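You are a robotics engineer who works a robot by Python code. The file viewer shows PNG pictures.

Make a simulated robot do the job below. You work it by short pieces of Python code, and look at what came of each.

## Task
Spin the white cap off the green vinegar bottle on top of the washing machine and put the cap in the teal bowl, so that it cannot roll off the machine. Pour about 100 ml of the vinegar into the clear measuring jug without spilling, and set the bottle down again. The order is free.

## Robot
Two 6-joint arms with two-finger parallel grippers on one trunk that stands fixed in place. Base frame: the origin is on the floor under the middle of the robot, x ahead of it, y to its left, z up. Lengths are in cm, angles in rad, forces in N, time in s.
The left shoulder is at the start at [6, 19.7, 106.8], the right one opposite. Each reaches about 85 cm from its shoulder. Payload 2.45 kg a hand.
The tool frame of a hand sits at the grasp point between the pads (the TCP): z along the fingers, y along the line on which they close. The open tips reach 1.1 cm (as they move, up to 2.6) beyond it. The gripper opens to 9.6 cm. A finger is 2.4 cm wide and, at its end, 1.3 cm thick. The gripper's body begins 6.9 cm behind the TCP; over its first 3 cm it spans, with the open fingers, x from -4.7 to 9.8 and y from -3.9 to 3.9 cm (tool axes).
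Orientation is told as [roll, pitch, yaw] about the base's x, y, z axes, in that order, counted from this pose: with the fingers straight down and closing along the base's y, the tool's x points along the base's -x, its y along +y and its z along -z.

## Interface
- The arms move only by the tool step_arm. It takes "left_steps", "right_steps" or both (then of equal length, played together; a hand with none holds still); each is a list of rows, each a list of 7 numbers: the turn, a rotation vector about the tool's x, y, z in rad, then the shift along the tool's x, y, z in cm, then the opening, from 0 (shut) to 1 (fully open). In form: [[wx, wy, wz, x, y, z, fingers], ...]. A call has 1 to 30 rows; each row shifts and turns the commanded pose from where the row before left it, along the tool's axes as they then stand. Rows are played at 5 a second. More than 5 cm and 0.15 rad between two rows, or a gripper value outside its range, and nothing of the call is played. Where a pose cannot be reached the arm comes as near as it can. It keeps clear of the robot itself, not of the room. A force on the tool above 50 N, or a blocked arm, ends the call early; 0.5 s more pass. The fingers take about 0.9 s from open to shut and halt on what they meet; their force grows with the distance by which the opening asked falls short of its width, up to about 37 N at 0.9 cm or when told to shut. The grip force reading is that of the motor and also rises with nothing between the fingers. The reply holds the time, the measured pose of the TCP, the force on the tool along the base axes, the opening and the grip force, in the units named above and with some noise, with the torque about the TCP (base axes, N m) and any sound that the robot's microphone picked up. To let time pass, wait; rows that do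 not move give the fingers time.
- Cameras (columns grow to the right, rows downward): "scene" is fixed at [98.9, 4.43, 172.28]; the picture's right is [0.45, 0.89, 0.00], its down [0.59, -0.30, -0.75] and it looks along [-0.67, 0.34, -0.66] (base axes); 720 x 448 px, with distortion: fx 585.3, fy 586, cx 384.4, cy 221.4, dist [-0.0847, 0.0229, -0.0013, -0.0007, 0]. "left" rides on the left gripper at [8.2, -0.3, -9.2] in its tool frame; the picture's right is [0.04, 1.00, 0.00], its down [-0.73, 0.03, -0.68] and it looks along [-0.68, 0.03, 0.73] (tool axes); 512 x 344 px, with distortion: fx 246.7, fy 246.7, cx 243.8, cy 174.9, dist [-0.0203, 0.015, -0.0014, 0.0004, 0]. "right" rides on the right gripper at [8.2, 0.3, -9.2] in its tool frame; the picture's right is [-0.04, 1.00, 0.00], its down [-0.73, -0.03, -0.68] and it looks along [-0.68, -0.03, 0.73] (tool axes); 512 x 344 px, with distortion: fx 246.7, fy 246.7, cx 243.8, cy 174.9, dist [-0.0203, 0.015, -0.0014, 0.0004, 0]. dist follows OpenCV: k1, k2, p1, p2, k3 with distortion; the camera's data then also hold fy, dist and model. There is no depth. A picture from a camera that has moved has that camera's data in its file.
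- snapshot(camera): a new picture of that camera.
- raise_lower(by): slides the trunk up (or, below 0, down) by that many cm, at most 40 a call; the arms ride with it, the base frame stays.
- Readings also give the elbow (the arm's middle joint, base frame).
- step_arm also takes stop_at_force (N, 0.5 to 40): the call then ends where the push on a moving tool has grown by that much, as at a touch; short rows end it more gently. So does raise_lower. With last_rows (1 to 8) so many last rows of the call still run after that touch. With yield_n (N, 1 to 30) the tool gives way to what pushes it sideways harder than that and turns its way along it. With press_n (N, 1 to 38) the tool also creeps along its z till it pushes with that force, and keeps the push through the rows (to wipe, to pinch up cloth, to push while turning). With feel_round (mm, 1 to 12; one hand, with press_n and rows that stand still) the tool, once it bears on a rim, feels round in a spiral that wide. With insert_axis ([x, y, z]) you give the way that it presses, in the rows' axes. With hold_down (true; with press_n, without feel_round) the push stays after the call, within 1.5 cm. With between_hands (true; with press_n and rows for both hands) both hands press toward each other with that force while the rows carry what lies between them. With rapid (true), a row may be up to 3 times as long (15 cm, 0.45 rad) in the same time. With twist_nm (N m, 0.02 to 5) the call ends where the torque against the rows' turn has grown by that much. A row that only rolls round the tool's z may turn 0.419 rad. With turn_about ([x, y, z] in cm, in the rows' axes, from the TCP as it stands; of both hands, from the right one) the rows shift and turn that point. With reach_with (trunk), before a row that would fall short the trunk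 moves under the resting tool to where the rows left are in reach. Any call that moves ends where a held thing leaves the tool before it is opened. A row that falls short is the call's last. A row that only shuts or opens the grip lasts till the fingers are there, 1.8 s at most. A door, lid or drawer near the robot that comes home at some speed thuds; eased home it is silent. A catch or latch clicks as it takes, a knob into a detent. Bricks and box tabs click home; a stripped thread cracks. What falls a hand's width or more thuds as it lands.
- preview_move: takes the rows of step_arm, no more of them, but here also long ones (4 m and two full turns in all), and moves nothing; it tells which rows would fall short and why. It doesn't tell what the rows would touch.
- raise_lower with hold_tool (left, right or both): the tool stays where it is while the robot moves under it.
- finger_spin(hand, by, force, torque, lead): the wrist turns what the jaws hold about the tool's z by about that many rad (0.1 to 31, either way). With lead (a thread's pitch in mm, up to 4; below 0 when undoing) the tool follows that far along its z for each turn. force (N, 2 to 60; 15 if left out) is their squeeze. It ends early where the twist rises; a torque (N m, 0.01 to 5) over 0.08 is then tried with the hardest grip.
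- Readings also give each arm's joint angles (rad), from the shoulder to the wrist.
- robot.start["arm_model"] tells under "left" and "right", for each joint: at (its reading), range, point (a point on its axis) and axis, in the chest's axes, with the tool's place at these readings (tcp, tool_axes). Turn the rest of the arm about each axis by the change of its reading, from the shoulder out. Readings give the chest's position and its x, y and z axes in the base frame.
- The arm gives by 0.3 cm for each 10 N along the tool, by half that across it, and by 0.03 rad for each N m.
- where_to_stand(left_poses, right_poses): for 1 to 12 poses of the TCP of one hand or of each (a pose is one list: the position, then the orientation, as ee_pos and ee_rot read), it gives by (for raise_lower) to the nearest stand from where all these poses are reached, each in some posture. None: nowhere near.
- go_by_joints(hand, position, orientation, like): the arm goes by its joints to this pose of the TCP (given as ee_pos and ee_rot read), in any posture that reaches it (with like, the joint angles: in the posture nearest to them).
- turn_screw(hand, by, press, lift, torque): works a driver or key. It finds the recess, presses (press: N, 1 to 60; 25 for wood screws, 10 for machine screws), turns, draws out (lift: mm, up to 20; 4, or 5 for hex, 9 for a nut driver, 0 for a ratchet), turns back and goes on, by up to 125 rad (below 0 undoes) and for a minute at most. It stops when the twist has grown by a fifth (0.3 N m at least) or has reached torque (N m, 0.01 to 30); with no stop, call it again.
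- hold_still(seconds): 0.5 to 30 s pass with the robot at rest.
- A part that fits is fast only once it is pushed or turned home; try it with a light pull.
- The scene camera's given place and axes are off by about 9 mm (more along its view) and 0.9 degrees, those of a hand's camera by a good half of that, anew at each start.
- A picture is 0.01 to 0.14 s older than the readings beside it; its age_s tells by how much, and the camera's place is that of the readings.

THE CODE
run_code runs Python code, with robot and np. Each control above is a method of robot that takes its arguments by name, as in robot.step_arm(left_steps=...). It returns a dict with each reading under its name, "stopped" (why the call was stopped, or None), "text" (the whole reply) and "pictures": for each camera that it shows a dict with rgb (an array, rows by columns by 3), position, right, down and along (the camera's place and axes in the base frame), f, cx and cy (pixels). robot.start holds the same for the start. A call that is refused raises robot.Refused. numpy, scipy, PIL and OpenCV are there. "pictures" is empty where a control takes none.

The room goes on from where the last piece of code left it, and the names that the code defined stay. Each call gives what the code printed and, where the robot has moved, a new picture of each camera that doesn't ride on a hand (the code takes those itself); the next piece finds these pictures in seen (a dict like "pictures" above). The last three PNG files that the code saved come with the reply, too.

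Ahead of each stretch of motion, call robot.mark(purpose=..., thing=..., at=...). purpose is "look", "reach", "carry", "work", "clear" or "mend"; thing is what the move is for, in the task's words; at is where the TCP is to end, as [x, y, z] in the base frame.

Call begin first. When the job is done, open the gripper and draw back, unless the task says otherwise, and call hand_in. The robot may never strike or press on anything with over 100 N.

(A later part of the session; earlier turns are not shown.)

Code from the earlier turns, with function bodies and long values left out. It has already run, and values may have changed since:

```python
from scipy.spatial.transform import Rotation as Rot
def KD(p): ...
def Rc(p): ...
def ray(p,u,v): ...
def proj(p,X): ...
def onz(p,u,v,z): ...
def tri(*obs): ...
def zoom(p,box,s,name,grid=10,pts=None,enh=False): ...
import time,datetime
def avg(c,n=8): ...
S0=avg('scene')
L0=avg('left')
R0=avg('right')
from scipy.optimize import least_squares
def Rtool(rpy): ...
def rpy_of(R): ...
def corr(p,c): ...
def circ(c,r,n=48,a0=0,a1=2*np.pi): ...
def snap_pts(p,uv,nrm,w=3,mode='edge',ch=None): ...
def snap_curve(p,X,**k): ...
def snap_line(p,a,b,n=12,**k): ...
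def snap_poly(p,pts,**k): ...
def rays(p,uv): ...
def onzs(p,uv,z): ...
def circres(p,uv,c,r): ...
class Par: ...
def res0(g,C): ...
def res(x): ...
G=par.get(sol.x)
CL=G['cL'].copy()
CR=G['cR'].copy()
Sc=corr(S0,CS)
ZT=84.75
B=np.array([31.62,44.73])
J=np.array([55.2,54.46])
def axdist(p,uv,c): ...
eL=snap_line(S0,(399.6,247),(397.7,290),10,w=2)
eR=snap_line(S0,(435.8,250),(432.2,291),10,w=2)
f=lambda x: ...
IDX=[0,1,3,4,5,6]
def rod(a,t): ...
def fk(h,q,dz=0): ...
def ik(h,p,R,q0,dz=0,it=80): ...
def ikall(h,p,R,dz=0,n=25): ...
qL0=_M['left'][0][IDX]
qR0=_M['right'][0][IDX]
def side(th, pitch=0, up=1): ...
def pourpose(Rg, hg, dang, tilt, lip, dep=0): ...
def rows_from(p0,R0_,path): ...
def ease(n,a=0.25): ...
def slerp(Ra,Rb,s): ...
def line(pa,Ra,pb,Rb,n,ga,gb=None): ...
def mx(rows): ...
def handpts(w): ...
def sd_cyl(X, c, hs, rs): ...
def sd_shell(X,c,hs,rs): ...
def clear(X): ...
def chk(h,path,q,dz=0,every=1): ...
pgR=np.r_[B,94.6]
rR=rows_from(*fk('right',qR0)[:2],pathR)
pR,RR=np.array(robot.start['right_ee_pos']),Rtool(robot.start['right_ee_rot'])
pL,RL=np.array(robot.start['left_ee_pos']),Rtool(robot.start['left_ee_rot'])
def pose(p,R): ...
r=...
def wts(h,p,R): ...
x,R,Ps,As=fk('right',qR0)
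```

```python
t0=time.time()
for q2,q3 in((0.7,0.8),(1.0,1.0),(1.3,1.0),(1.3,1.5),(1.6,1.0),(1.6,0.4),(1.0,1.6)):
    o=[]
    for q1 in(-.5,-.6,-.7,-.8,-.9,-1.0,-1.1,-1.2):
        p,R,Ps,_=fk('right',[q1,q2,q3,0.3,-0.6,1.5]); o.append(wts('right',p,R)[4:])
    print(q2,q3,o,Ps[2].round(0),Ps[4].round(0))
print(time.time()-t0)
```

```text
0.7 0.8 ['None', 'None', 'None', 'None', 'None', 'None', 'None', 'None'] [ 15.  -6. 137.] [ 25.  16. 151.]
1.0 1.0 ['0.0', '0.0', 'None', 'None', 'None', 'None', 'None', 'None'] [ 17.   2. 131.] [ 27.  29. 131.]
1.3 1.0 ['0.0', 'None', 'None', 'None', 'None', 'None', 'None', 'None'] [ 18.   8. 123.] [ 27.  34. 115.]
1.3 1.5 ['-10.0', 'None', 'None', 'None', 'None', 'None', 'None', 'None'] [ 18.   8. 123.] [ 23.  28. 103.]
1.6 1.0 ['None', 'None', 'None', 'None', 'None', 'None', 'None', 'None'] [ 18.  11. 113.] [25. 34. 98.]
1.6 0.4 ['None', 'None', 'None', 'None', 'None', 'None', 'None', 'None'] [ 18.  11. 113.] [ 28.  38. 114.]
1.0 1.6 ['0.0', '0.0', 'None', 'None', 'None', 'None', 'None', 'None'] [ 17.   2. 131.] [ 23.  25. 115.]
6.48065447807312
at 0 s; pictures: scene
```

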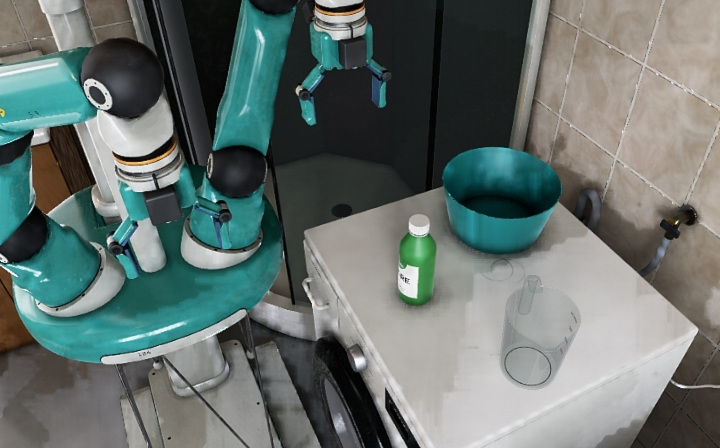

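```python
def prev1(h,p,R):
    p0,R0_=(pR,RR) if h=='right' else (pL,RL)
    return robot.preview_move(**{h+'_steps':rows_from(p0,R0_,[(np.array(p,float),R,1)])})['text']
print(prev1('right',pR+[0,0,-1],RR))
for d in([0,3,0],[0,8,0],[0,0,-15],[0,10,-15],[0,20,-25],[-5,0,0]): print(d,prev1('right',pR+d,RR),wts('right',pR+d,RR))
for up in(-1,1):
  for th in(40,60,82,110):
    for pt in (0,20,40):
        R=side(np.radians(th),np.radians(pt),up);print(up,th,pt,prev1('right',pgR,R))
```

```text
every row is in reach
[0, 3, 0] right hand would fall short: row 1 (row 1: the arm would meet the robot's body; short by 3.0 cm and 0.0 rad; no clear posture reaches the last pose from here; it does with the tool turned by [0.192, -0.192, 0.0] rad about the base axes; with reach_with the robot looks for a place from which the rows are in reach) by: None
[0, 8, 0] right hand would fall short: row 1 (row 1: the arm would meet the robot's body; short by 8.0 cm and 0.0 rad; no clear posture reaches the last pose from here; it does with the tool turned by [0.524, 0.0, 0.0] rad about the base axes; with reach_with the robot looks for a place from which the rows are in reach) by: None
[0, 0, -15] every row is in reach by: 0.0
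[0, 10, -15] right hand would fall short: row 1 (row 1: the arm would meet the robot's body; short by 16.7 cm and 0.0 rad; no clear posture reaches the last pose from here; it does with the tool turned by [0.262, 0.0, 0.0] rad about the base axes; with reach_with the robot looks for a place from which the rows are in reach) by: None
[0, 20, -25] right hand would fall short: row 1 (row 1: the arm would meet the robot's body; short by 31.2 cm and 0.0 rad; no clear posture reaches the last pose from here; with reach_with the robot looks for a place from which the rows are in reach) by: None
[-5, 0, 0] every row is in reach by: 0.0
-1 40 0 right hand would fall short: row 1 (row 1: the arm would meet the robot's body; short by 33.0 cm and 1.082 rad; no clear posture reaches the last pose from here; with reach_with the robot looks for a place from which the rows are in reach)
-1 40 20 right hand would fall short: row 1 (row 1: the arm would meet the robot's body; short by 36.6 cm and 0.977 rad; no clear posture reaches the last pose from here; with reach_with the robot looks for a place from which the rows are in reach)
-1 40 40 right hand would fall short: row 1 (row 1: the arm would meet the robot's body; short by 48.0 cm and 1.03 rad; no clear posture reaches the last pose from here; with reach_with the robot looks for a place from which the rows are in reach)
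-1 60 0 right hand would fall short: row 1 (row 1: the arm would meet the robot's body; short by 28.4 cm and 1.012 rad; no clear posture reaches the last pose from here; with reach_with the robot looks for a place from which the rows are in reach)
-1 60 20 right hand would fall short: row 1 (row 1: the arm would meet the robot's body; short by 32.4 cm and 0.995 rad; no clear posture reaches the last pose from here; with reach_with the robot looks for a place from which the rows are in reach)
-1 60 40 right hand would fall short: row 1 (row 1: the arm would meet the robot's body; short by 41.8 cm and 1.1 rad; no clear posture reaches the last pose from here; with reach_with the robot looks for a place from which the rows are in reach)
-1 82 0 right hand would fall short: row 1 (row 1: the arm would meet the robot's body; short by 24.5 cm and 0.977 rad; no clear posture reaches the last pose from here; with reach_with the robot looks for a place from which the rows are in reach)
-1 82 20 right hand would fall short: row 1 (row 1: the arm would meet the robot's body; short by 28.4 cm and 1.012 rad; no clear posture reaches the last pose from here; with reach_with the robot looks for a place from which the rows are in reach)
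-1 82 40 right hand would fall short: row 1 (row 1: the arm would meet the robot's body; short by 36.9 cm and 1.187 rad; no clear posture reaches the last pose from here; with reach_with the robot looks for a place from which the rows are in reach)
-1 110 0 right hand would fall short: row 1 (row 1: the arm would meet the robot's body; short by 22.8 cm and 1.03 rad; no clear posture reaches the last pose from here; with reach_with the robot looks for a place from which the rows are in reach)
-1 110 20 right hand would fall short: row 1 (row 1: the arm would meet the robot's body; short by 25.9 cm and 1.117 rad; no clear posture reaches the last pose from here; with reach_with the robot looks for a place from which the rows are in reach)
-1 110 40 right hand would fall short: row 1 (row 1: the arm would meet the robot's body; short by 35.2 cm and 1.396 rad; no clear posture reaches the last pose from here; with reach_with the robot looks for a place from which the rows are in reach)
1 40 0 right hand would fall short: row 1 (row 1: the arm would meet the robot's body; short by 22.8 cm and 1.187 rad; no clear posture reaches the last pose from here; with reach_with the robot looks for a place from which the rows are in reach)
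1 40 20 right hand would fall short: row 1 (row 1: the arm would meet the robot's body; short by 24.6 cm and 1.239 rad; no clear posture reaches the last pose from here; with reach_with the robot looks for a place from which the rows are in reach)
1 40 40 right hand would fall short: row 1 (row 1: the arm would meet the robot's body; short by 35.6 cm and 1.745 rad; no clear posture reaches the last pose from here; with reach_with the robot looks for a place from which the rows are in reach)
1 60 0 right hand would fall short: row 1 (row 1: the arm would meet the robot's body; short by 22.5 cm and 1.065 rad; no clear posture reaches the last pose from here; with reach_with the robot looks for a place from which the rows are in reach)
1 60 20 right hand would fall short: row 1 (row 1: the arm would meet the robot's body; short by 27.3 cm and 1.239 rad; no clear posture reaches the last pose from here; with reach_with the robot looks for a place from which the rows are in reach)
1 60 40 right hand would fall short: row 1 (row 1: the arm would meet the robot's body; short by 47.9 cm and 2.077 rad; no clear posture reaches the last pose from here; with reach_with the robot looks for a place from which the rows are in reach)
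1 82 0 right hand would fall short: row 1 (row 1: the arm would meet the robot's body; short by 23.3 cm and 0.995 rad; no clear posture reaches the last pose from here; with reach_with the robot looks for a place from which the rows are in reach)
1 82 20 right hand would fall short: row 1 (row 1: the arm would meet the robot's body; short by 47.7 cm and 1.885 rad; no clear posture reaches the last pose from here; with reach_with the robot looks for a place from which the rows are in reach)
1 82 40 right hand would fall short: row 1 (row 1: the arm would meet the robot's body; short by 50.0 cm and 1.833 rad; no clear posture reaches the last pose from here; with reach_with the robot looks for a place from which the rows are in reach)
1 110 0 right hand would fall short: row 1 (row 1: the arm would meet the robot's body; short by 50.2 cm and 1.885 rad; no clear posture reaches the last pose from here; with reach_with the robot looks for a place from which the rows are in reach)
1 110 20 right hand would fall short: row 1 (row 1: the arm would meet the robot's body; short by 50.3 cm and 1.658 rad; no clear posture reaches the last pose from here; with reach_with the robot looks for a place from which the rows are in reach)
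1 110 40 right hand would fall short: row 1 (row 1: the arm would meet the robot's body; short by 50.4 cm and 1.466 rad; no clear posture reaches the last pose from here; with reach_with the robot looks for a place from which the rows are in reach)
at 0 s; pictures: scene
```

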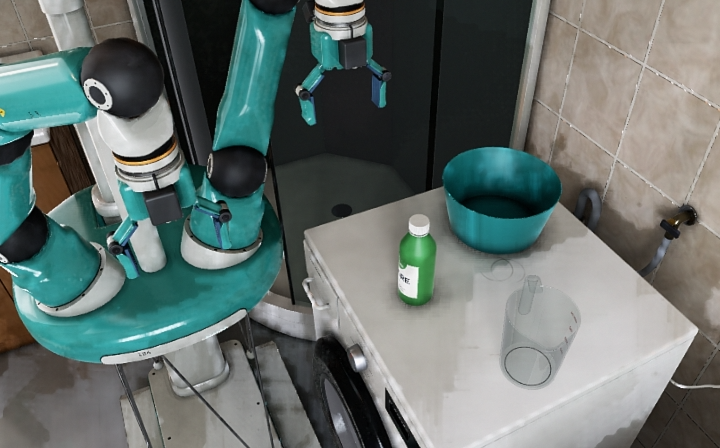

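```python
def okq(h,q):
    p,R,Ps,_=fk(h,q); return wts(h,p,R)=='by: 0.0'
for q2 in(-0.4,0,0.4,0.7,1.0,1.3,1.6,1.9):
  for q3 in(0.5,1.0,1.6,2.2):
    f=lambda q1:okq('right',[q1,q2,q3,0.2,0.4,1.5])
    if not f(0.0): print(q2,q3,'no at 0');continue
    a,b=0.0,-2.2
    for i in range(7):
        m=(a+b)/2
        if f(m):a=m
        else:b=m
    p,R,Ps,_=fk('right',[a,q2,q3,0.2,0.4,1.5]);print(q2,q3,round(a,2),'elbow',Ps[2].round(1),'wrist',Ps[4].round(1),'tcp',p.round(1))
```

```text
-0.4 0.5 no at 0
-0.4 1.0 -2.18 elbow [ 11.7 -38.1 134.4] wrist [  4.1 -36.8 162.1] tcp [ -7.9 -27.6 178.3]
-0.4 1.6 -1.29 elbow [  3.4 -39.4 133.9] wrist [ 10.4 -21.3 155.1] tcp [ 14.9  -0.8 162. ]
-0.4 2.2 -1.07 elbow [  1.3 -38.7 134.2] wrist [ 15.2 -14.1 139.9] tcp [ 22.4   5.8 133.5]
0 0.5 no at 0
0 1.0 -1.2 elbow [  7.3 -27.9 139.4] wrist [ 15.3 -14.9 163.8] tcp [ 21.5   3.4 174.6]
0 1.6 -1.17 elbow [  7.5 -28.  139.4] wrist [ 18.6  -4.2 151. ] tcp [ 25.   17.  149.1]
0 2.2 -1.15 elbow [  7.5 -28.  139.4] wrist [ 17.7  -1.7 134.2] tcp [ 20.9  15.3 120.4]
0.4 0.5 no at 0
0.4 1.0 -1.27 elbow [ 10.9 -15.  139.9] wrist [ 19.    6.8 156.7] tcp [ 23.7  28.3 159.4]
0.4 1.6 -1.25 elbow [ 11.1 -15.1 139.8] wrist [ 19.7  12.3 140.7] tcp [ 22.7  31.8 130.5]
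0.4 2.2 -1.17 elbow [ 12.4 -15.6 139.7] wrist [ 19.4   7.5 124. ] tcp [ 19.1  18.5 104.8]
0.7 0.5 no at 0
0.7 1.0 -0.77 elbow [ 23.4 -11.6 134.6] wrist [ 44.    7.3 141.3] tcp [ 56.5  24.8 136. ]
0.7 1.6 -0.77 elbow [ 23.4 -11.6 134.6] wrist [ 40.4   9.5 124.9] tcp [ 46.   23.7 108.9]
0.7 2.2 -0.77 elbow [ 23.4 -11.6 134.6] wrist [ 30.8   4.3 111.8] tcp [27.2 10.8 90.9]
1.0 0.5 no at 0
1.0 1.0 -0.62 elbow [ 30.6  -8.4 127. ] wrist [ 52.9   9.5 124.4] tcp [ 64.2  24.6 112.7]
1.0 1.6 -0.62 elbow [ 30.6  -8.4 127. ] wrist [ 45.    9.1 109.3] tcp [46.7 19.6 89.9]
1.0 2.2 -0.6 elbow [ 30.9  -8.8 126.9] wrist [ 32.4   2.1 100.3] tcp [23.5  5.1 80.2]
1.3 0.5 no at 0
1.3 1.0 no at 0
1.3 1.6 -0.52 elbow [ 35.   -6.1 117.7] wrist [43.9  7.9 94.2] tcp [40.2 15.2 73.6]
1.3 2.2 no at 0
1.6 0.5 no at 0
1.6 1.0 no at 0
1.6 1.6 -0.4 elbow [ 36.9  -6.  107. ] wrist [38.6  4.6 80.3] tcp [29.1  9.4 60.9]
1.6 2.2 no at 0
1.9 0.5 no at 0
1.9 1.0 no at 0
1.9 1.6 no at 0
1.9 2.2 no at 0
at 0 s; pictures: scene
```

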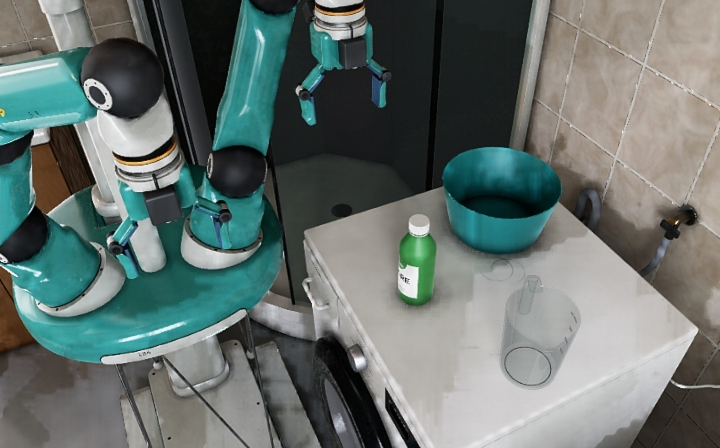

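```python
M=np.array([42.,22.]); LIFT=3.6
for th in(100,110,120):
    R=side(np.radians(th),0,1); p=np.r_[M,ZT+LIFT+10.5]-.4*R[:,2]
    print(th,wts('right',p,R),wts('right',p-10*R[:,2],R),[q.round(2).tolist() for q in ikall('right',p,R,n=10)])
def down(yaw): return Rtool([0,0,np.radians(yaw)])
print(wts('left',np.r_[M,108.5],down(-45)),ik('left',np.r_[M,108.5],down(-45),qL0))
for th in(-50,-60,-70):
    R=side(np.radians(th),np.radians(12),1); p=np.r_[M,ZT+LIFT+6.3]
    print(th,wts('left',p,R),wts('left',p-10*R[:,2],R),[q.round(2).tolist() for q in ikall('left',p,R,n=10)])
for yaw in(0,45,90,135): print(yaw,wts('left',[22,72,88],down(yaw)),ik('left',np.array([22,72,88.]),down(yaw),[1,.7,1.4,-.3,1.5,0]))
RgR=side(np.radians(110),0,1); pgR=np.r_[M,ZT+LIFT+10.5]-.4*RgR[:,2]
pathR=line(pR,RR,pgR,RgR,20,1)
chk('right',pathR,qR0,every=2)
rR=rows_from(pR,RR,pathR);print(mx(rR),robot.preview_move(right_steps=rR)['text'])
```

```text
code14:3: UserWarning: Gimbal lock detected. Setting third angle to zero since it is not possible to uniquely determine all angles.
  r=robot.where_to_stand(**{h+'_poses':[pose(np.array(p,float),R)]});return r['text'].replace('\n',' ')
100 by: 0.0 by: 0.0 [[-0.37, 1.09, 1.77, 1.65, 1.19, 0.36]]
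110 by: 0.0 by: 0.0 [[-0.36, 1.16, 1.58, 1.43, 1.27, 0.55]]
120 by: -10.0 by: -10.0 [[-0.36, 1.24, 1.36, 1.26, 1.41, 0.72], [-0.36, 1.24, 1.36, -1.89, -1.41, -2.42]]
by: 0.0 (array([-0.17,  0.17,  1.85, -0.37,  1.2 , -0.47]), np.float64(2.5492652645831844e-05))
-50 by: 0.0 by: 0.0 [[0.74, 0.56, 2.38, 1.51, 1.1, -0.03]]
-60 by: 0.0 by: 0.0 [[0.73, 0.58, 2.25, 1.28, 1.13, 0.15], [0.73, 0.58, 2.25, -1.86, -1.13, -2.99]]
-70 by: 0.0 by: 0.0 [[0.69, 0.62, 2.11, 1.08, 1.2, 0.29], [0.69, 0.62, 2.11, -2.06, -1.2, -2.85]]
0 by: 0.0 (array([ 1.25,  0.61,  1.24, -0.13,  0.96, -1.19]), np.float64(0.00010633961217738325))
45 by: 0.0 (array([ 1.25,  0.61,  1.24, -0.13,  0.96, -0.41]), np.float64(0.00023428806163346583))
90 by: 0.0 (array([ 1.25,  0.61,  1.24, -0.13,  0.96,  0.38]), np.float64(0.0027851319825581092))
135 by: 0.0 (array([ 1.25,  0.61,  1.24, -0.13,  0.96,  1.16]), np.float64(6.170333820133692e-05))
0 [ 43.6   5.2 124. ] [-0.77  0.7   0.81 -0.25  1.87  0.73] 0.0 {'mach': 43.1, 'bot': 38.3, 'jug': 45.1, 'bowl': 56.9}
2 [ 43.5   6.1 122.7] [-0.74  0.72  0.82 -0.16  1.85  0.79] 0.0 {'mach': 41.7, 'bot': 37.1, 'jug': 43.7, 'bowl': 55.7}
4 [ 43.4   7.9 120. ] [-0.68  0.75  0.88  0.    1.79  0.88] 0.0 {'mach': 38.9, 'bot': 34.7, 'jug': 41.1, 'bowl': 53.4}
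6 [ 43.2  10.1 116.6] [-0.61  0.77  0.99  0.2   1.67  0.95] 0.0 {'mach': 35.3, 'bot': 32.0, 'jug': 37.9, 'bowl': 50.8}
8 [ 43.   12.3 113.2] [-0.54  0.79  1.13  0.4   1.53  0.97] 0.0 {'mach': 31.6, 'bot': 29.6, 'jug': 34.8, 'bowl': 48.3}
10 [ 42.8  14.5 109.8] [-0.48  0.84  1.26  0.61  1.4   0.94] 0.0 {'mach': 27.8, 'bot': 27.6, 'jug': 31.9, 'bowl': 46.2}
12 [ 42.6  16.7 106.5] [-0.42  0.9   1.39  0.84  1.3   0.85] 0.0 {'mach': 23.8, 'bot': 25.9, 'jug': 29.2, 'bowl': 44.2}
14 [ 42.4  18.9 103.1] [-0.38  1.    1.5   1.1   1.25  0.73] 0.0 {'mach': 19.7, 'bot': 24.1, 'jug': 26.9, 'bowl': 42.5}
16 [ 42.2  20.6 100.4] [-0.36  1.09  1.56  1.31  1.25  0.61] 0.0 {'mach': 16.4, 'bot': 22.4, 'jug': 25.4, 'bowl': 41.1}
18 [42.1 21.5 99. ] [-0.36  1.15  1.58  1.41  1.27  0.56] 0.0 {'mach': 14.7, 'bot': 21.2, 'jug': 24.8, 'bowl': 39.9}
19 [42.1 21.6 98.8] [-0.36  1.16  1.58  1.43  1.27  0.55] 0.0 {'mach': 14.5, 'bot': 21.0, 'jug': 24.7, 'bowl': 39.8}
(np.float64(0.127), np.float64(2.02)) every row is in reach
at 0 s; pictures: scene
```

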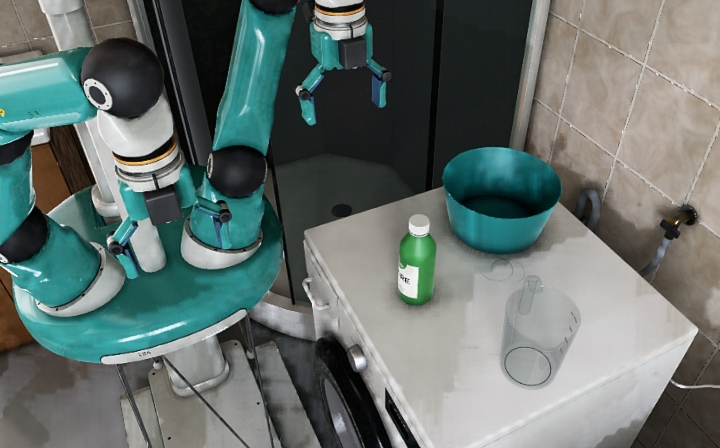

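```python
import warnings; warnings.filterwarnings('ignore')
CMD={'left':(pL,RL,1.0),'right':(pR,RR,1.0)}; LAST={}
def meas(h,r=None):
    r=r or LAST['r']; return np.array(r[h+'_ee_pos']),Rtool(r[h+'_ee_rot'])
def qof(h): return np.array(LAST['r'][h+'_joint angles'])[IDX]
def brief(r):
    print('t',r['time_s'],'stopped',r['stopped'])
    for h in('left','right'):
        p,R=meas(h,r); print(h,p,'err',p-CMD[h][0],(Rot.from_matrix(R@CMD[h][1].T).as_rotvec()*1000).round(0),'F',r[h+'_wrist_force'],'T',r[h+'_ft_torque'],'w',r[h+'_grip_width'],r[h+'_grip_force'],'q',r[h+'_joint angles'])
    print({k:v for k,v in r.items() if not k.startswith(('left_','right_','chest')) and k not in('text','pictures','time_s','stopped')})
def go(left=None,right=None,show=True,**k):
    a={}
    for h,pa in(('left',left),('right',right)):
        if pa is not None: a[h+'_steps']=rows_from(CMD[h][0],CMD[h][1],pa)
    r=robot.step_arm(**a,**k); LAST['r']=r
    for h,pa in(('left',left),('right',right)):
        if pa is not None: CMD[h]=(np.array(pa[-1][0],float),pa[-1][1],pa[-1][2])
    if show: brief(r)
    return r
def pv(left=None,right=None):
    a={h+'_steps':rows_from(CMD[h][0],CMD[h][1],pa) for h,pa in(('left',left),('right',right)) if pa is not None}
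    print([mx(v) for v in a.values()],robot.preview_move(**a)['text'])
RgR=side(np.radians(106),0,1); pgR=np.r_[M,ZT+LIFT+10.5]-.4*RgR[:,2]
pathR=line(pR,RR,pgR,RgR,18,1)
pathL=line(pL,RL,np.r_[B,109.5],down(0),18,1,0.6)
pv(pathL,pathR)
robot.mark(purpose='reach',thing='white cap of the vinegar bottle',at=[*B,109.5])
r=go(pathL,pathR)
L1=avg('left',4);R1=avg('right',4);S1=avg('scene',4)
for h,p in(('left',L1),('right',R1)):
    x,R=meas(h);print(R.T@(p['position']-x),R.T@p['along'],R.T@p['right'])
cp=np.vstack([circ(np.r_[B,104.0],1.78,30),circ(np.r_[B,ZT+12.9],3.33,30),circ(np.r_[B,ZT+.6],3.33,30)])
zoom(L1,(0,0,512,344),3,'a.png',grid=20,pts=proj(corr(L1,CL),cp))
zoom(R1,(0,0,512,344),3,'b.png',grid=20,pts=proj(corr(R1,CR),np.r_[cp,circ(np.r_[J,ZT+.1],4.02)]))
```

```text
[(np.float64(0.0), np.float64(1.7)), (np.float64(0.144), np.float64(2.24))] every row is in reach
t 4.8 stopped None
left [ 31.57  44.87 109.58] err [-0.05  0.14  0.08] [ 2.  1. -0.] F [0.0, 0.1, -0.4] T [-0.01, 0.0, 0.0] w 5.81 0.1 q [0.532, -0.08, 0.0, 1.827, -0.321, 1.225, -0.447]
right [42.11 21.66 98.97] err [-0.    0.04  0.12] [-1. -1. -0.] F [1.6, 0.0, 0.7] T [-0.02, 0.0, -0.02] w 9.6 0.0 q [-0.368, 1.121, 0.0, 1.656, 1.511, 1.232, 0.485]
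{"left joints allow a turn about the tool's z of": [2.443, -3.316], "right joints allow a turn about the tool's z of": [2.443, -3.491], 'trunk travel left (down, up)': [-54.3, 4.7]}
[ 8.24 -0.39 -9.01] [-0.68  0.03  0.73] [0.04 1.   0.  ]
[ 8.28  0.18 -9.19] [-0.68 -0.03  0.73] [-0.04  1.    0.  ]
at 5 s; pictures: scene, a.png, b.png
```

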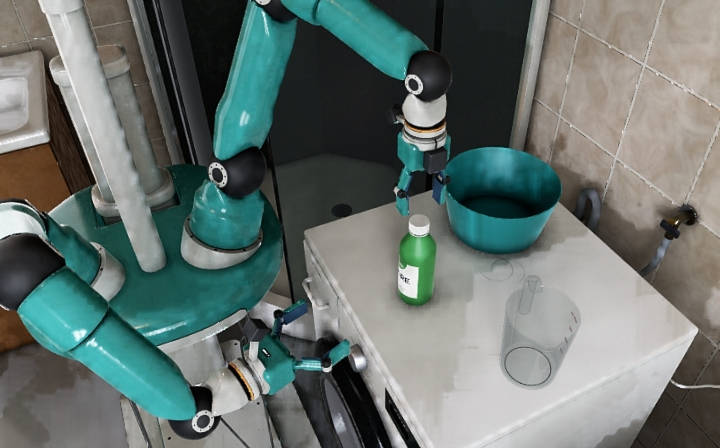

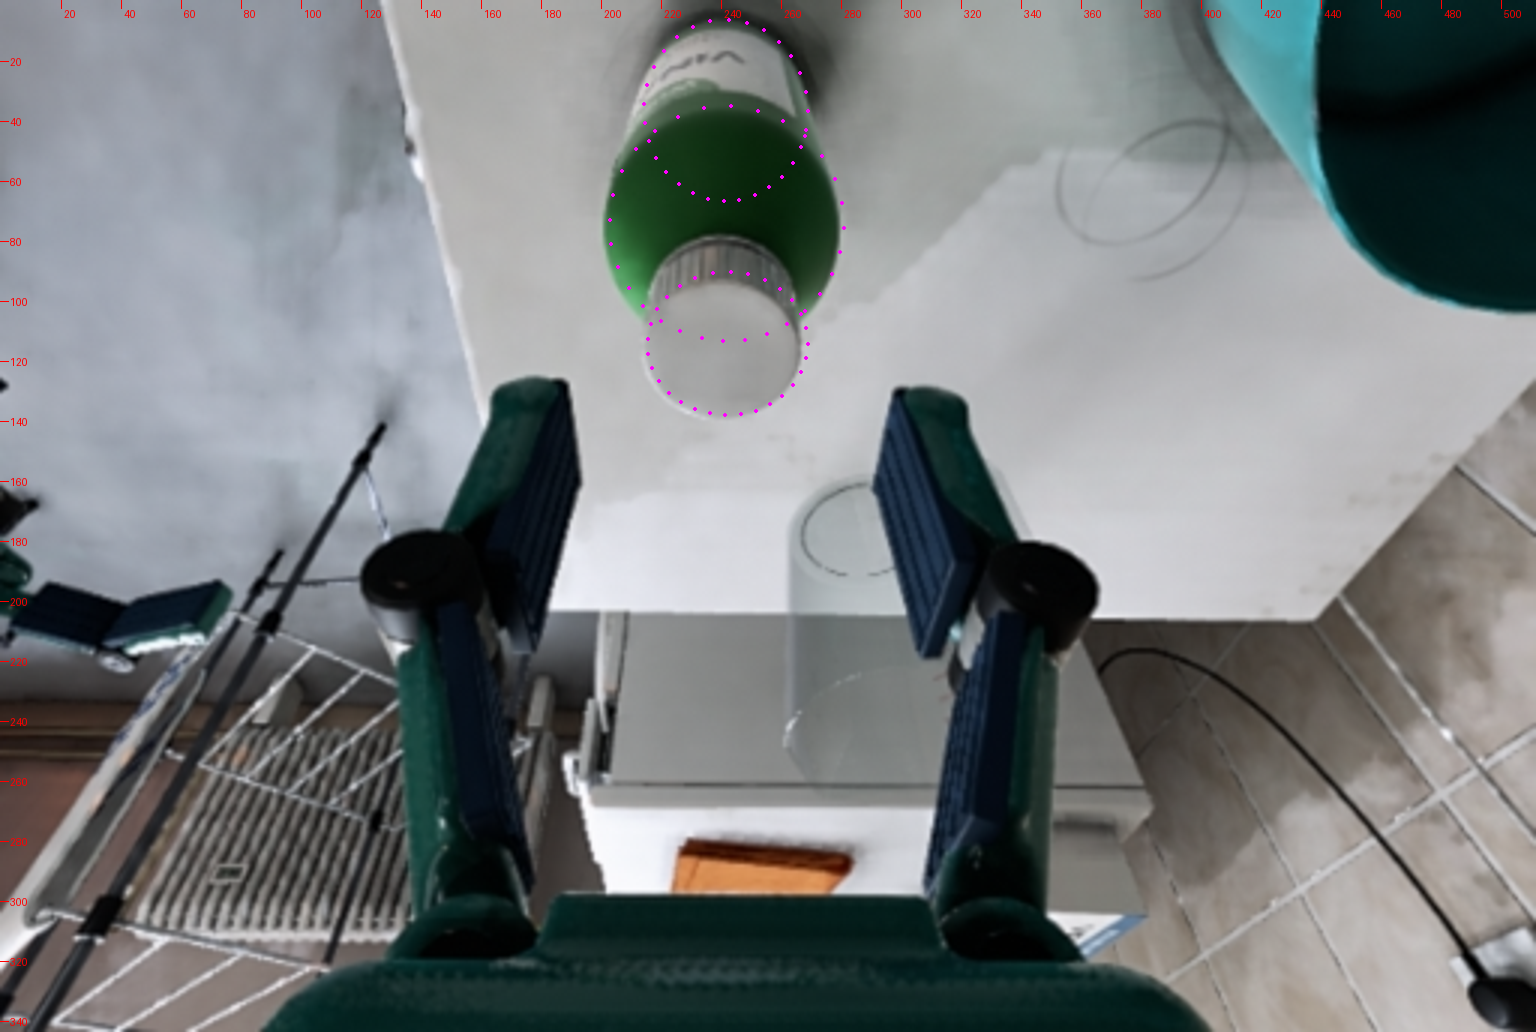

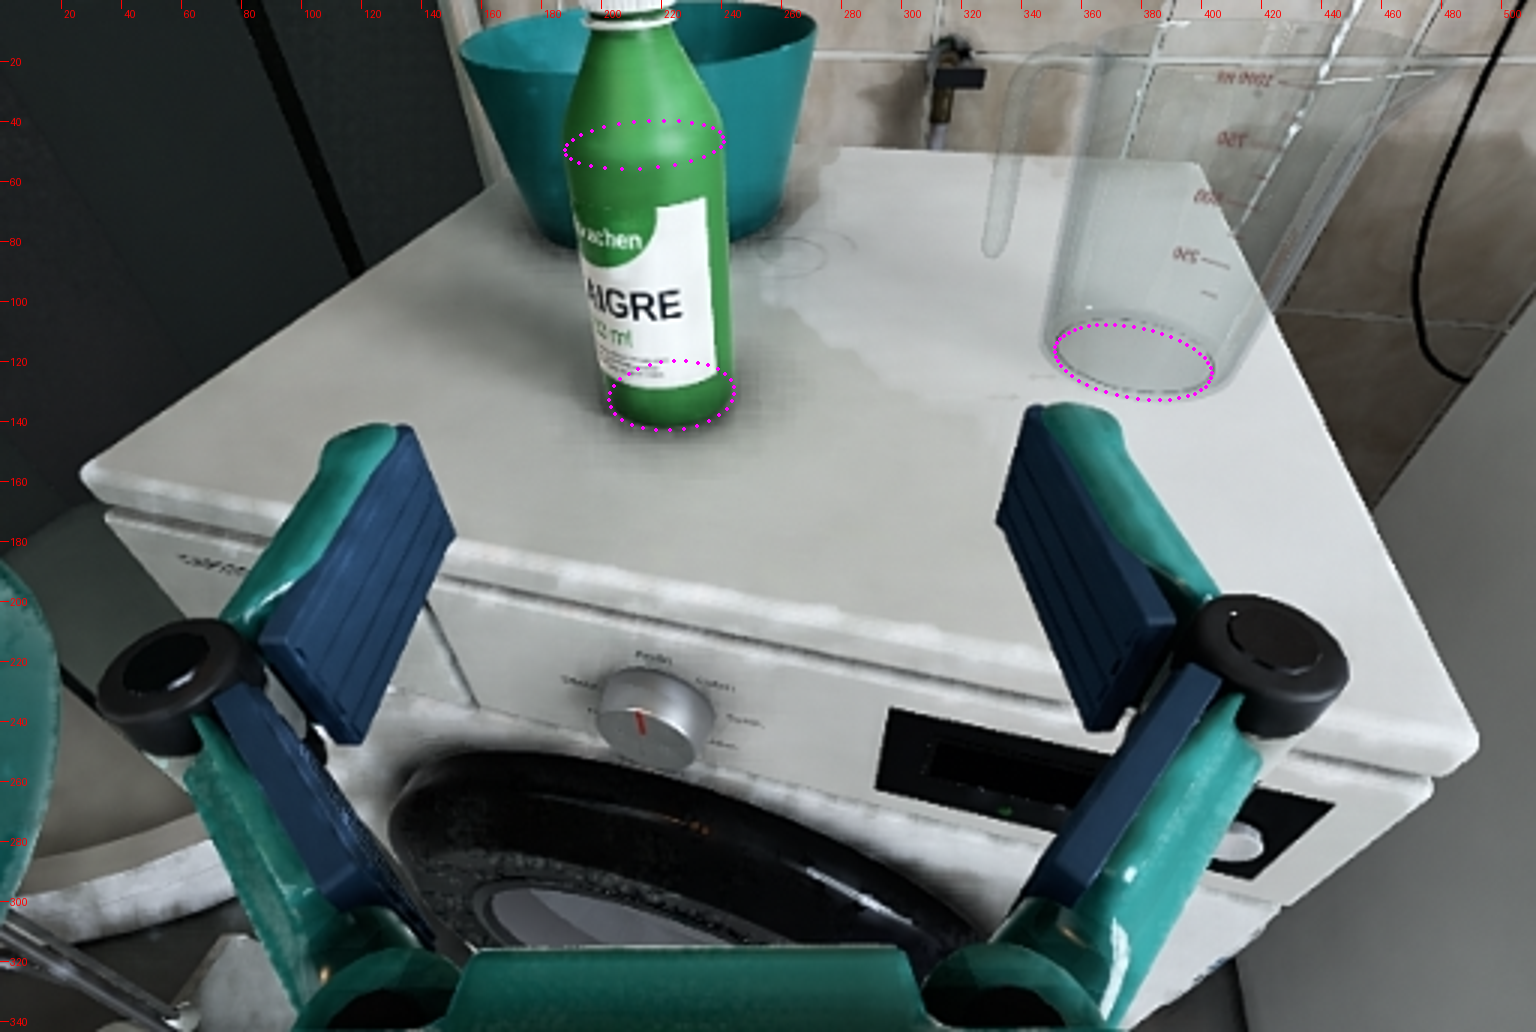

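```python
L1c=corr(L1,CL);R1c=corr(R1,CR)
capL1=snap_curve(L1c,circ(np.r_[B+[.1,-.1],104.0],1.76,36),w=3)
capL1=capL1[(capL1[:,1]<112)|(capL1[:,1]>131)]
ringR1=snap_curve(R1c,circ(np.r_[J,ZT+.4],4.02,36),mode='dark',w=2.5)
ringL1=snap_curve(L1c,circ(np.r_[J,ZT+.2],4.02,48),mode='dark',w=3); ringL1=ringL1[ringL1[:,0]<288]
bodyL1=snap_poly(L1,[(203,60),(201,68),(200.7,76),(201.5,85),(204,93),(208,100)],w=3); bodyL1=np.r_[bodyL1,snap_poly(L1,[(277,60),(279,68),(279.3,76),(278.5,85),(276,93),(272,100)],w=3)]
bowlR1=snap_poly(R1,[(154,14),(160,10.5),(170,7.3),(180,5),(190,3.3)],w=3);bowlR1=np.r_[bowlR1,snap_poly(R1,[(230,1.2),(245,1.2),(258,2.5),(267,5)],w=1)]
bowlL1=snap_poly(L1,[(438.5,10),(437.5,30),(438,50),(442,68),(452,84),(468,96),(488,102),(505,103.5)],w=3)
bR_l=snap_line(R1,(188.5,55),(200.5,127),10,w=2.5);bR_r=snap_line(R1,(240,55),(243.7,125),10,w=2.5)
zoom(L1,(170,0,330,200),6,'a.png',pts=np.r_[capL1,ringL1,bodyL1],enh=True)
zoom(R1,(310,0,490,150),7,'b.png',pts=ringR1,enh=True)
zoom(R1,(140,0,290,150),7,'c.png',pts=np.r_[bR_l,bR_r,bowlR1])
```

```text
at 5 s; pictures: a.png, b.png, c.png
```

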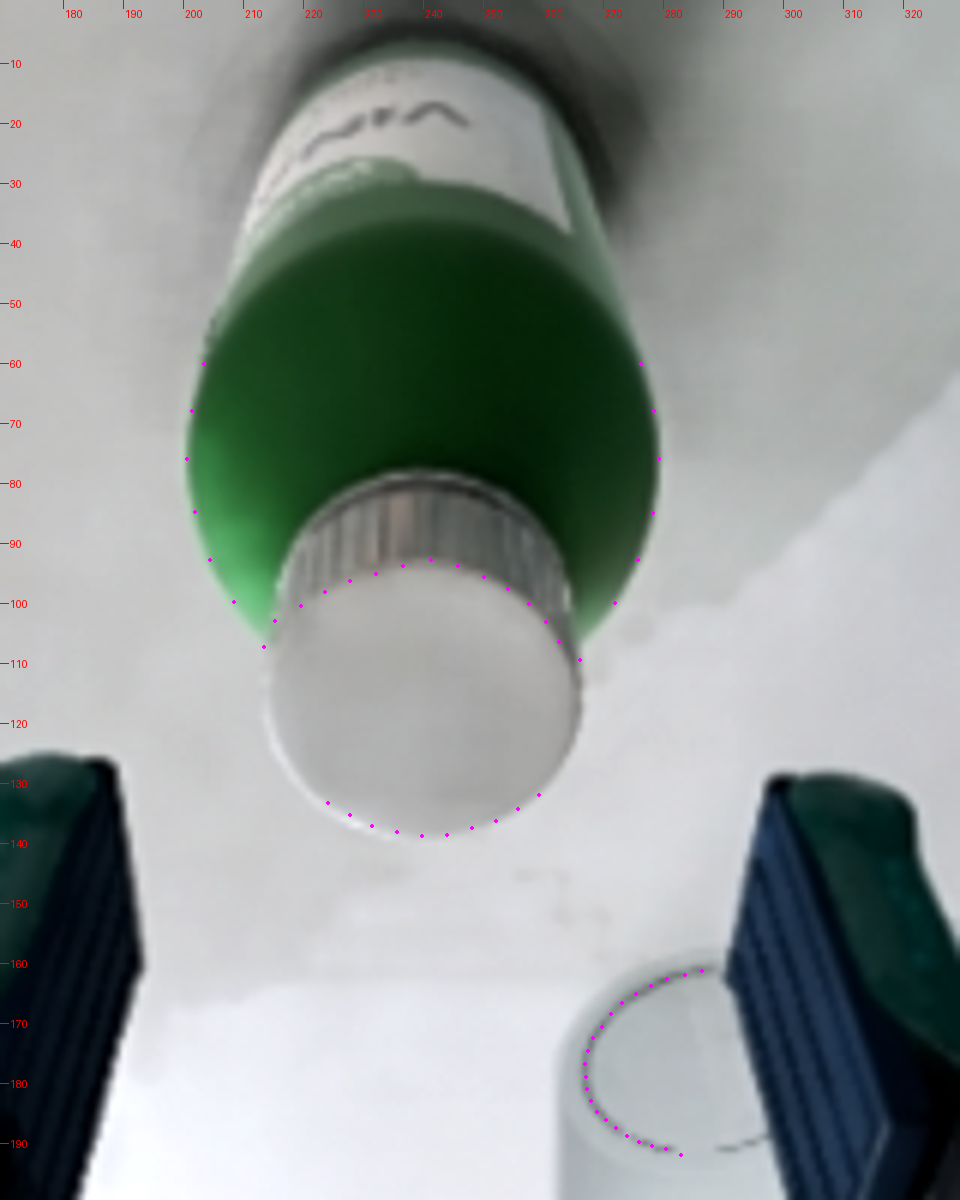

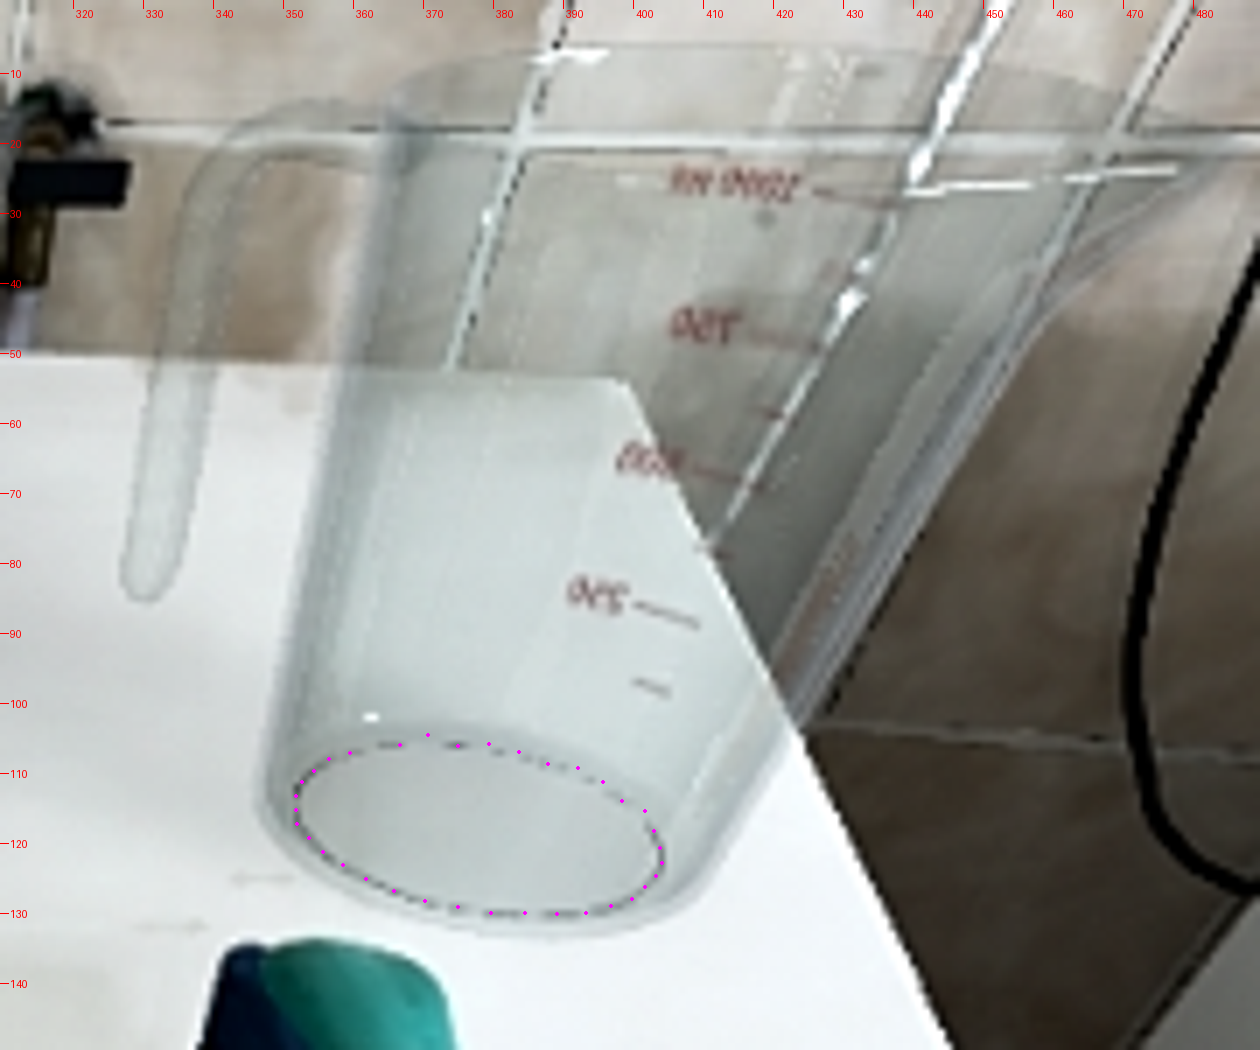

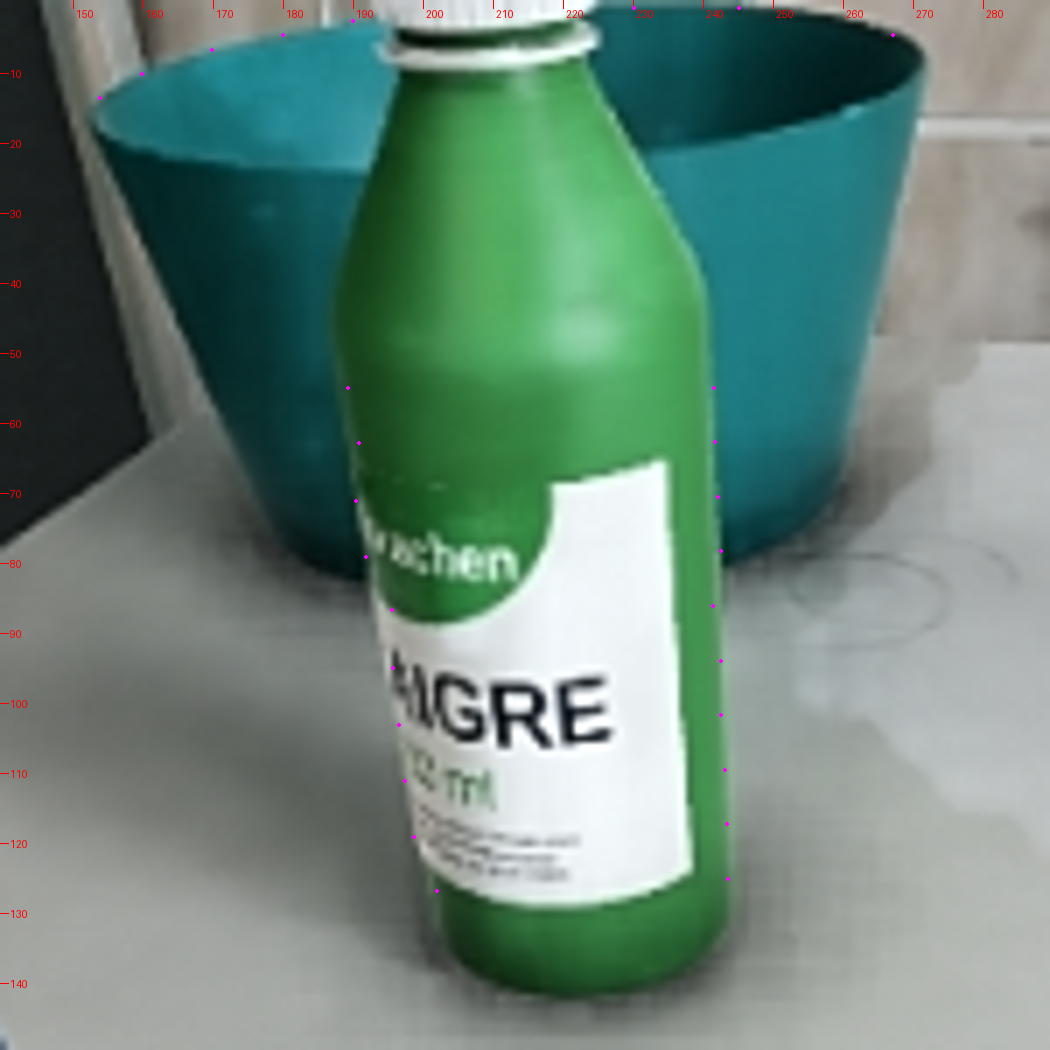

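```python
capL1b=capL1[(capL1[:,0]>217)&(capL1[:,0]<264)]
bR_l=np.array([(187.6,46),(188.6,55),(191.7,80),(193.7,90),(196.3,103),(198.6,119)])
bR_r=np.array([(240.8,47),(241.3,55),(241.8,65),(242.4,78),(243.3,100),(244,120)])
par2=Par(**{k:G[k] for k in G},nL0=np.zeros(6),nR0=np.zeros(6),nL1=np.zeros(6),nR1=np.zeros(6),rb=3.33,hs=97.6,ext=2.1)
hL1,RL1=meas('left')
def tang(p,uv,c,r): 
    a=axdist(p,uv,c); return (np.abs(a[:,0])-r)*p['f']/np.linalg.norm(np.c_[np.tile(c,(len(a),1)),a[:,1]]-p['position'],axis=1)
def res2(x):
    g=par2.get(x); C={'S':corr(S0,g['cS']),'L':corr(L0,g['cL']),'R':corr(R0,g['cR'])}
    l1=corr(L1,g['cL']+g['nL1']); r1=corr(R1,g['cR']+g['nR1'])
    r=res0(g,C)
    for k in('nL0','nR0','nL1','nR1'): r.append(g[k]/[.0015,.0015,.0015,.06,.06,.06])
    c=g['cap'][:2]
    r+=[circres(l1,capL1b,g['cap'][:3],g['cap'][3])/1.5,circres(l1,ringL1[:-1],g['ring'][:3],g['ring'][3])/1.2,circres(r1,ringR1,g['ring'][:3],g['ring'][3])/1.2]
    r+=[circres(l1,bodyL1,np.r_[c,g['hs']],g['rb'])/1.5,tang(r1,np.r_[bR_l,bR_r],c,g['rb'])/1.2,tang(C['S'],np.r_[eL[:3],eR[:5]],c,g['rb'])/1.2]
    r+=[circres(l1,bowlL1,g['bowl'][:3],g['bowl'][3])/1.5]
    for (sx,sy),uv in(((-1,-1),(193,161)),((-1,1),(290.3,162.5)),((1,-1),(188.7,126)),((1,1),(297.3,128.5))):
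        r.append((proj(l1,hL1+RL1@np.array([sx*g['pad'][0],sy*2.905,g['ext'][0]]))[0]-uv)/1.5)
    return np.concatenate(r)
sol2=least_squares(res2,par2.x0,loss='soft_l1',f_scale=1.5)
G2=par2.get(sol2.x); sd=par2.get(np.sqrt(np.diag(np.linalg.inv(sol2.jac.T@sol2.jac))))
np.set_printoptions(precision=3)
for k in G2:
    if k!='pts':print(k,G2[k],'+-',sd[k])
print(sol2.cost,len(sol2.fun),np.sort(np.abs(sol2.fun))[-10:])
r1=corr(R1,G2['cR']+G2['nR1'])
for nm,uv in(('cap bottom',(209,4.3)),('ring',(209,9.5)),('bottom',(221,142))):
    o,d=ray(r1,*uv); t=(np.linalg.norm(G2['cap'][:2]-o[:2])-{'cap bottom':1.78,'ring':1.75,'bottom':3.0}[nm])/np.linalg.norm(d[:2]); print(nm,o+d*t)
```

```text
cS [-0.     0.004  0.006  0.137  0.223  1.848] +- [0.003 0.003 0.002 0.297 0.242 0.26 ]
cL [ 0.009 -0.002 -0.009 -0.031  0.029 -0.231] +- [0.002 0.002 0.003 0.05  0.094 0.131]
cR [ 0.004  0.002  0.003  0.341 -0.156  0.766] +- [0.003 0.002 0.002 0.051 0.097 0.137]
ring [55.292 54.415 85.128  4.015] +- [0.096 0.117 0.114 0.024]
bowl [21.186 70.517 97.291 12.34 ] +- [0.123 0.159 0.17  0.057]
cap [ 31.703  44.699 104.196   1.713] +- [0.065 0.052 0.115 0.021]
top [84.912 63.647 88.767  4.19  -0.001] +- [0.268 0.342 0.389 0.465 0.005]
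pad [1.208 4.827 0.956] +- [0.031 0.052 0.112]
knob [ 1.175  6.101 -3.634] +- [0.128 0.067 0.144]
nL0 [-0. -0.  0.  0.  0. -0.] +- [0.002 0.002 0.002 0.06  0.06  0.06 ]
nR0 [ 0. -0.  0.  0. -0. -0.] +- [0.001 0.002 0.002 0.06  0.06  0.06 ]
nL1 [ 0.001 -0.    -0.     0.074  0.002 -0.023] +- [0.001 0.001 0.001 0.047 0.048 0.058]
nR1 [ 0.    -0.    -0.     0.029  0.005  0.015] +- [0.001 0.001 0.002 0.058 0.059 0.06 ]
rb [3.355] +- [0.039]
hs [97.999] +- [0.241]
ext [2.098] +- [0.13]
24.020119636704845 447 [0.979 1.136 1.144 1.233 1.326 1.36  1.393 1.428 1.504 2.053]
cap bottom [ 32.344  43.037 102.298]
ring [ 32.274  43.04  101.826]
bottom [32.365 41.714 85.201]
at 5 s; pictures: none, as the robot has not moved
```

```python
np.set_printoptions(precision=2)
CS=G2['cS'].copy();CL=G2['cL'].copy();CR=G2['cR'].copy();Sc=corr(S0,CS)
ZT=85.0;B=G2['cap'][:2].copy();J=G2['ring'][:2].copy();BW=G2['bowl'][:2].copy()
pc=np.r_[B+[0.02,-0.08],104.95]
robot.mark(purpose='reach',thing='white cap of the vinegar bottle',at=list(map(float,pc)))
path=line(CMD['left'][0],down(0),pc,down(0),6,0.6,0.5)+[(pc,down(0),0.5)]*3
r=go(path); print(r['text'])
```

```text
t 6.6 stopped None
left [ 31.57  44.76 104.92] err [-0.15  0.14 -0.03] [2. 3. 2.] F [0.8, 0.0, 0.3] T [-0.03, -0.03, -0.01] w 4.82 0.0 q [0.574, -0.04, 0.0, 1.934, -0.335, 1.077, -0.436]
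right [42.11 21.66 98.96] err [-0.    0.04  0.11] [-1. -1.  1.] F [-0.7, -0.1, 0.3] T [0.03, 0.0, -0.01] w 9.6 0.1 q [-0.368, 1.121, 0.0, 1.656, 1.511, 1.232, 0.485]
{"left joints allow a turn about the tool's z of": [2.443, -3.316], 'trunk travel left (down, up)': [-54.3, 4.7]}
time_s: 6.6
left_ee_pos: [31.57, 44.76, 104.92]
left_ee_rot: [0.002, 0.003, 0.002]
left_wrist_force: [0.8, 0.0, 0.3]
left_mean force: [0.19, -0.22, 0.21]
left_ft_torque: [-0.03, -0.03, -0.01]
left_grip_width: 4.82
left_grip_force: 0.0
left_joint angles: [0.574, -0.04, 0.0, 1.934, -0.335, 1.077, -0.436]
left_elbow: [7.78, 32.36, 138.04]
right_ee_pos: [42.11, 21.66, 98.96]
right_ee_rot: [0.544, 1.569, -0.747]
right_wrist_force: [-0.7, -0.1, 0.3]
right_mean force: [-0.34, -0.17, -0.02]
right_ft_torque: [0.03, 0.0, -0.01]
right_grip_width: 9.6
right_grip_force: 0.1
right_joint angles: [-0.368, 1.121, 0.0, 1.656, 1.511, 1.232, 0.485]
right_elbow: [35.8, -12.89, 121.51]
left joints allow a turn about the tool's z of: [2.443, -3.316]
trunk travel left (down, up): [-54.3, 4.7]
chest position: [0.14, 0.14, 106.7]
chest axes: [[1.0, -0.0001, -0.0005], [0.0001, 1.0, 0.0], [0.0005, 0.0, 1.0]]
at 7 s; pictures: scene
```

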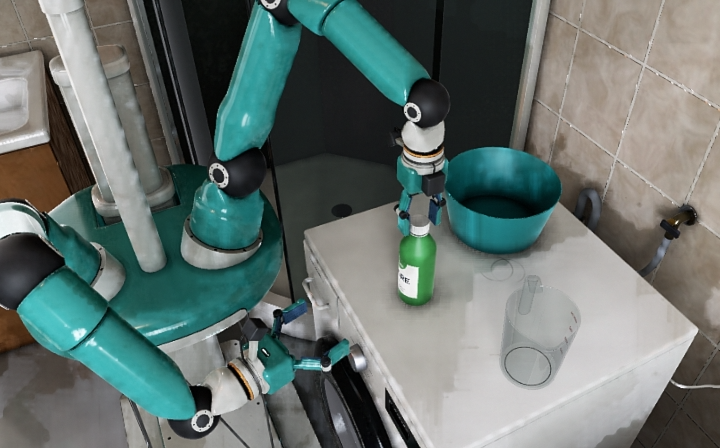

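```python
L2=avg('left',4);L2c=corr(L2,CL)
x,R=meas('left');print(R.T@(L2['position']-x))
cp=np.vstack([circ(np.r_[B,104.2],1.72,30),circ(np.r_[B,102.3],1.78,30),[x+R@np.array([sx*1.2,sy*2.41,2.28]) for sx in(-1,1) for sy in(-1,1)],[x+R@[0,0,x[2]-104.2]]])
zoom(L2,(160,20,330,220),6,'a.png',grid=10,pts=proj(L2c,cp))
c2=snap_curve(L2c,circ(np.r_[B,104.2],1.72,36),w=3)
s=least_squares(lambda v:circres(L2c,c2,v[:3],1.713),[*B,104.2],loss='soft_l1');print(s.x,R.T@(s.x-x))
s=least_squares(lambda v:circres(L2c,c2,np.r_[v[:2],104.2],v[2]),[*B,1.7],loss='soft_l1');print(s.x,R.T@(np.r_[s.x[:2],104.2]-x))
```

```text
[ 8.2  -0.17 -9.29]
[ 31.64  44.74 104.41] [-0.07 -0.02  0.51]
[31.82 44.74  1.75] [-0.25 -0.02  0.72]
at 7 s; pictures: a.png
```

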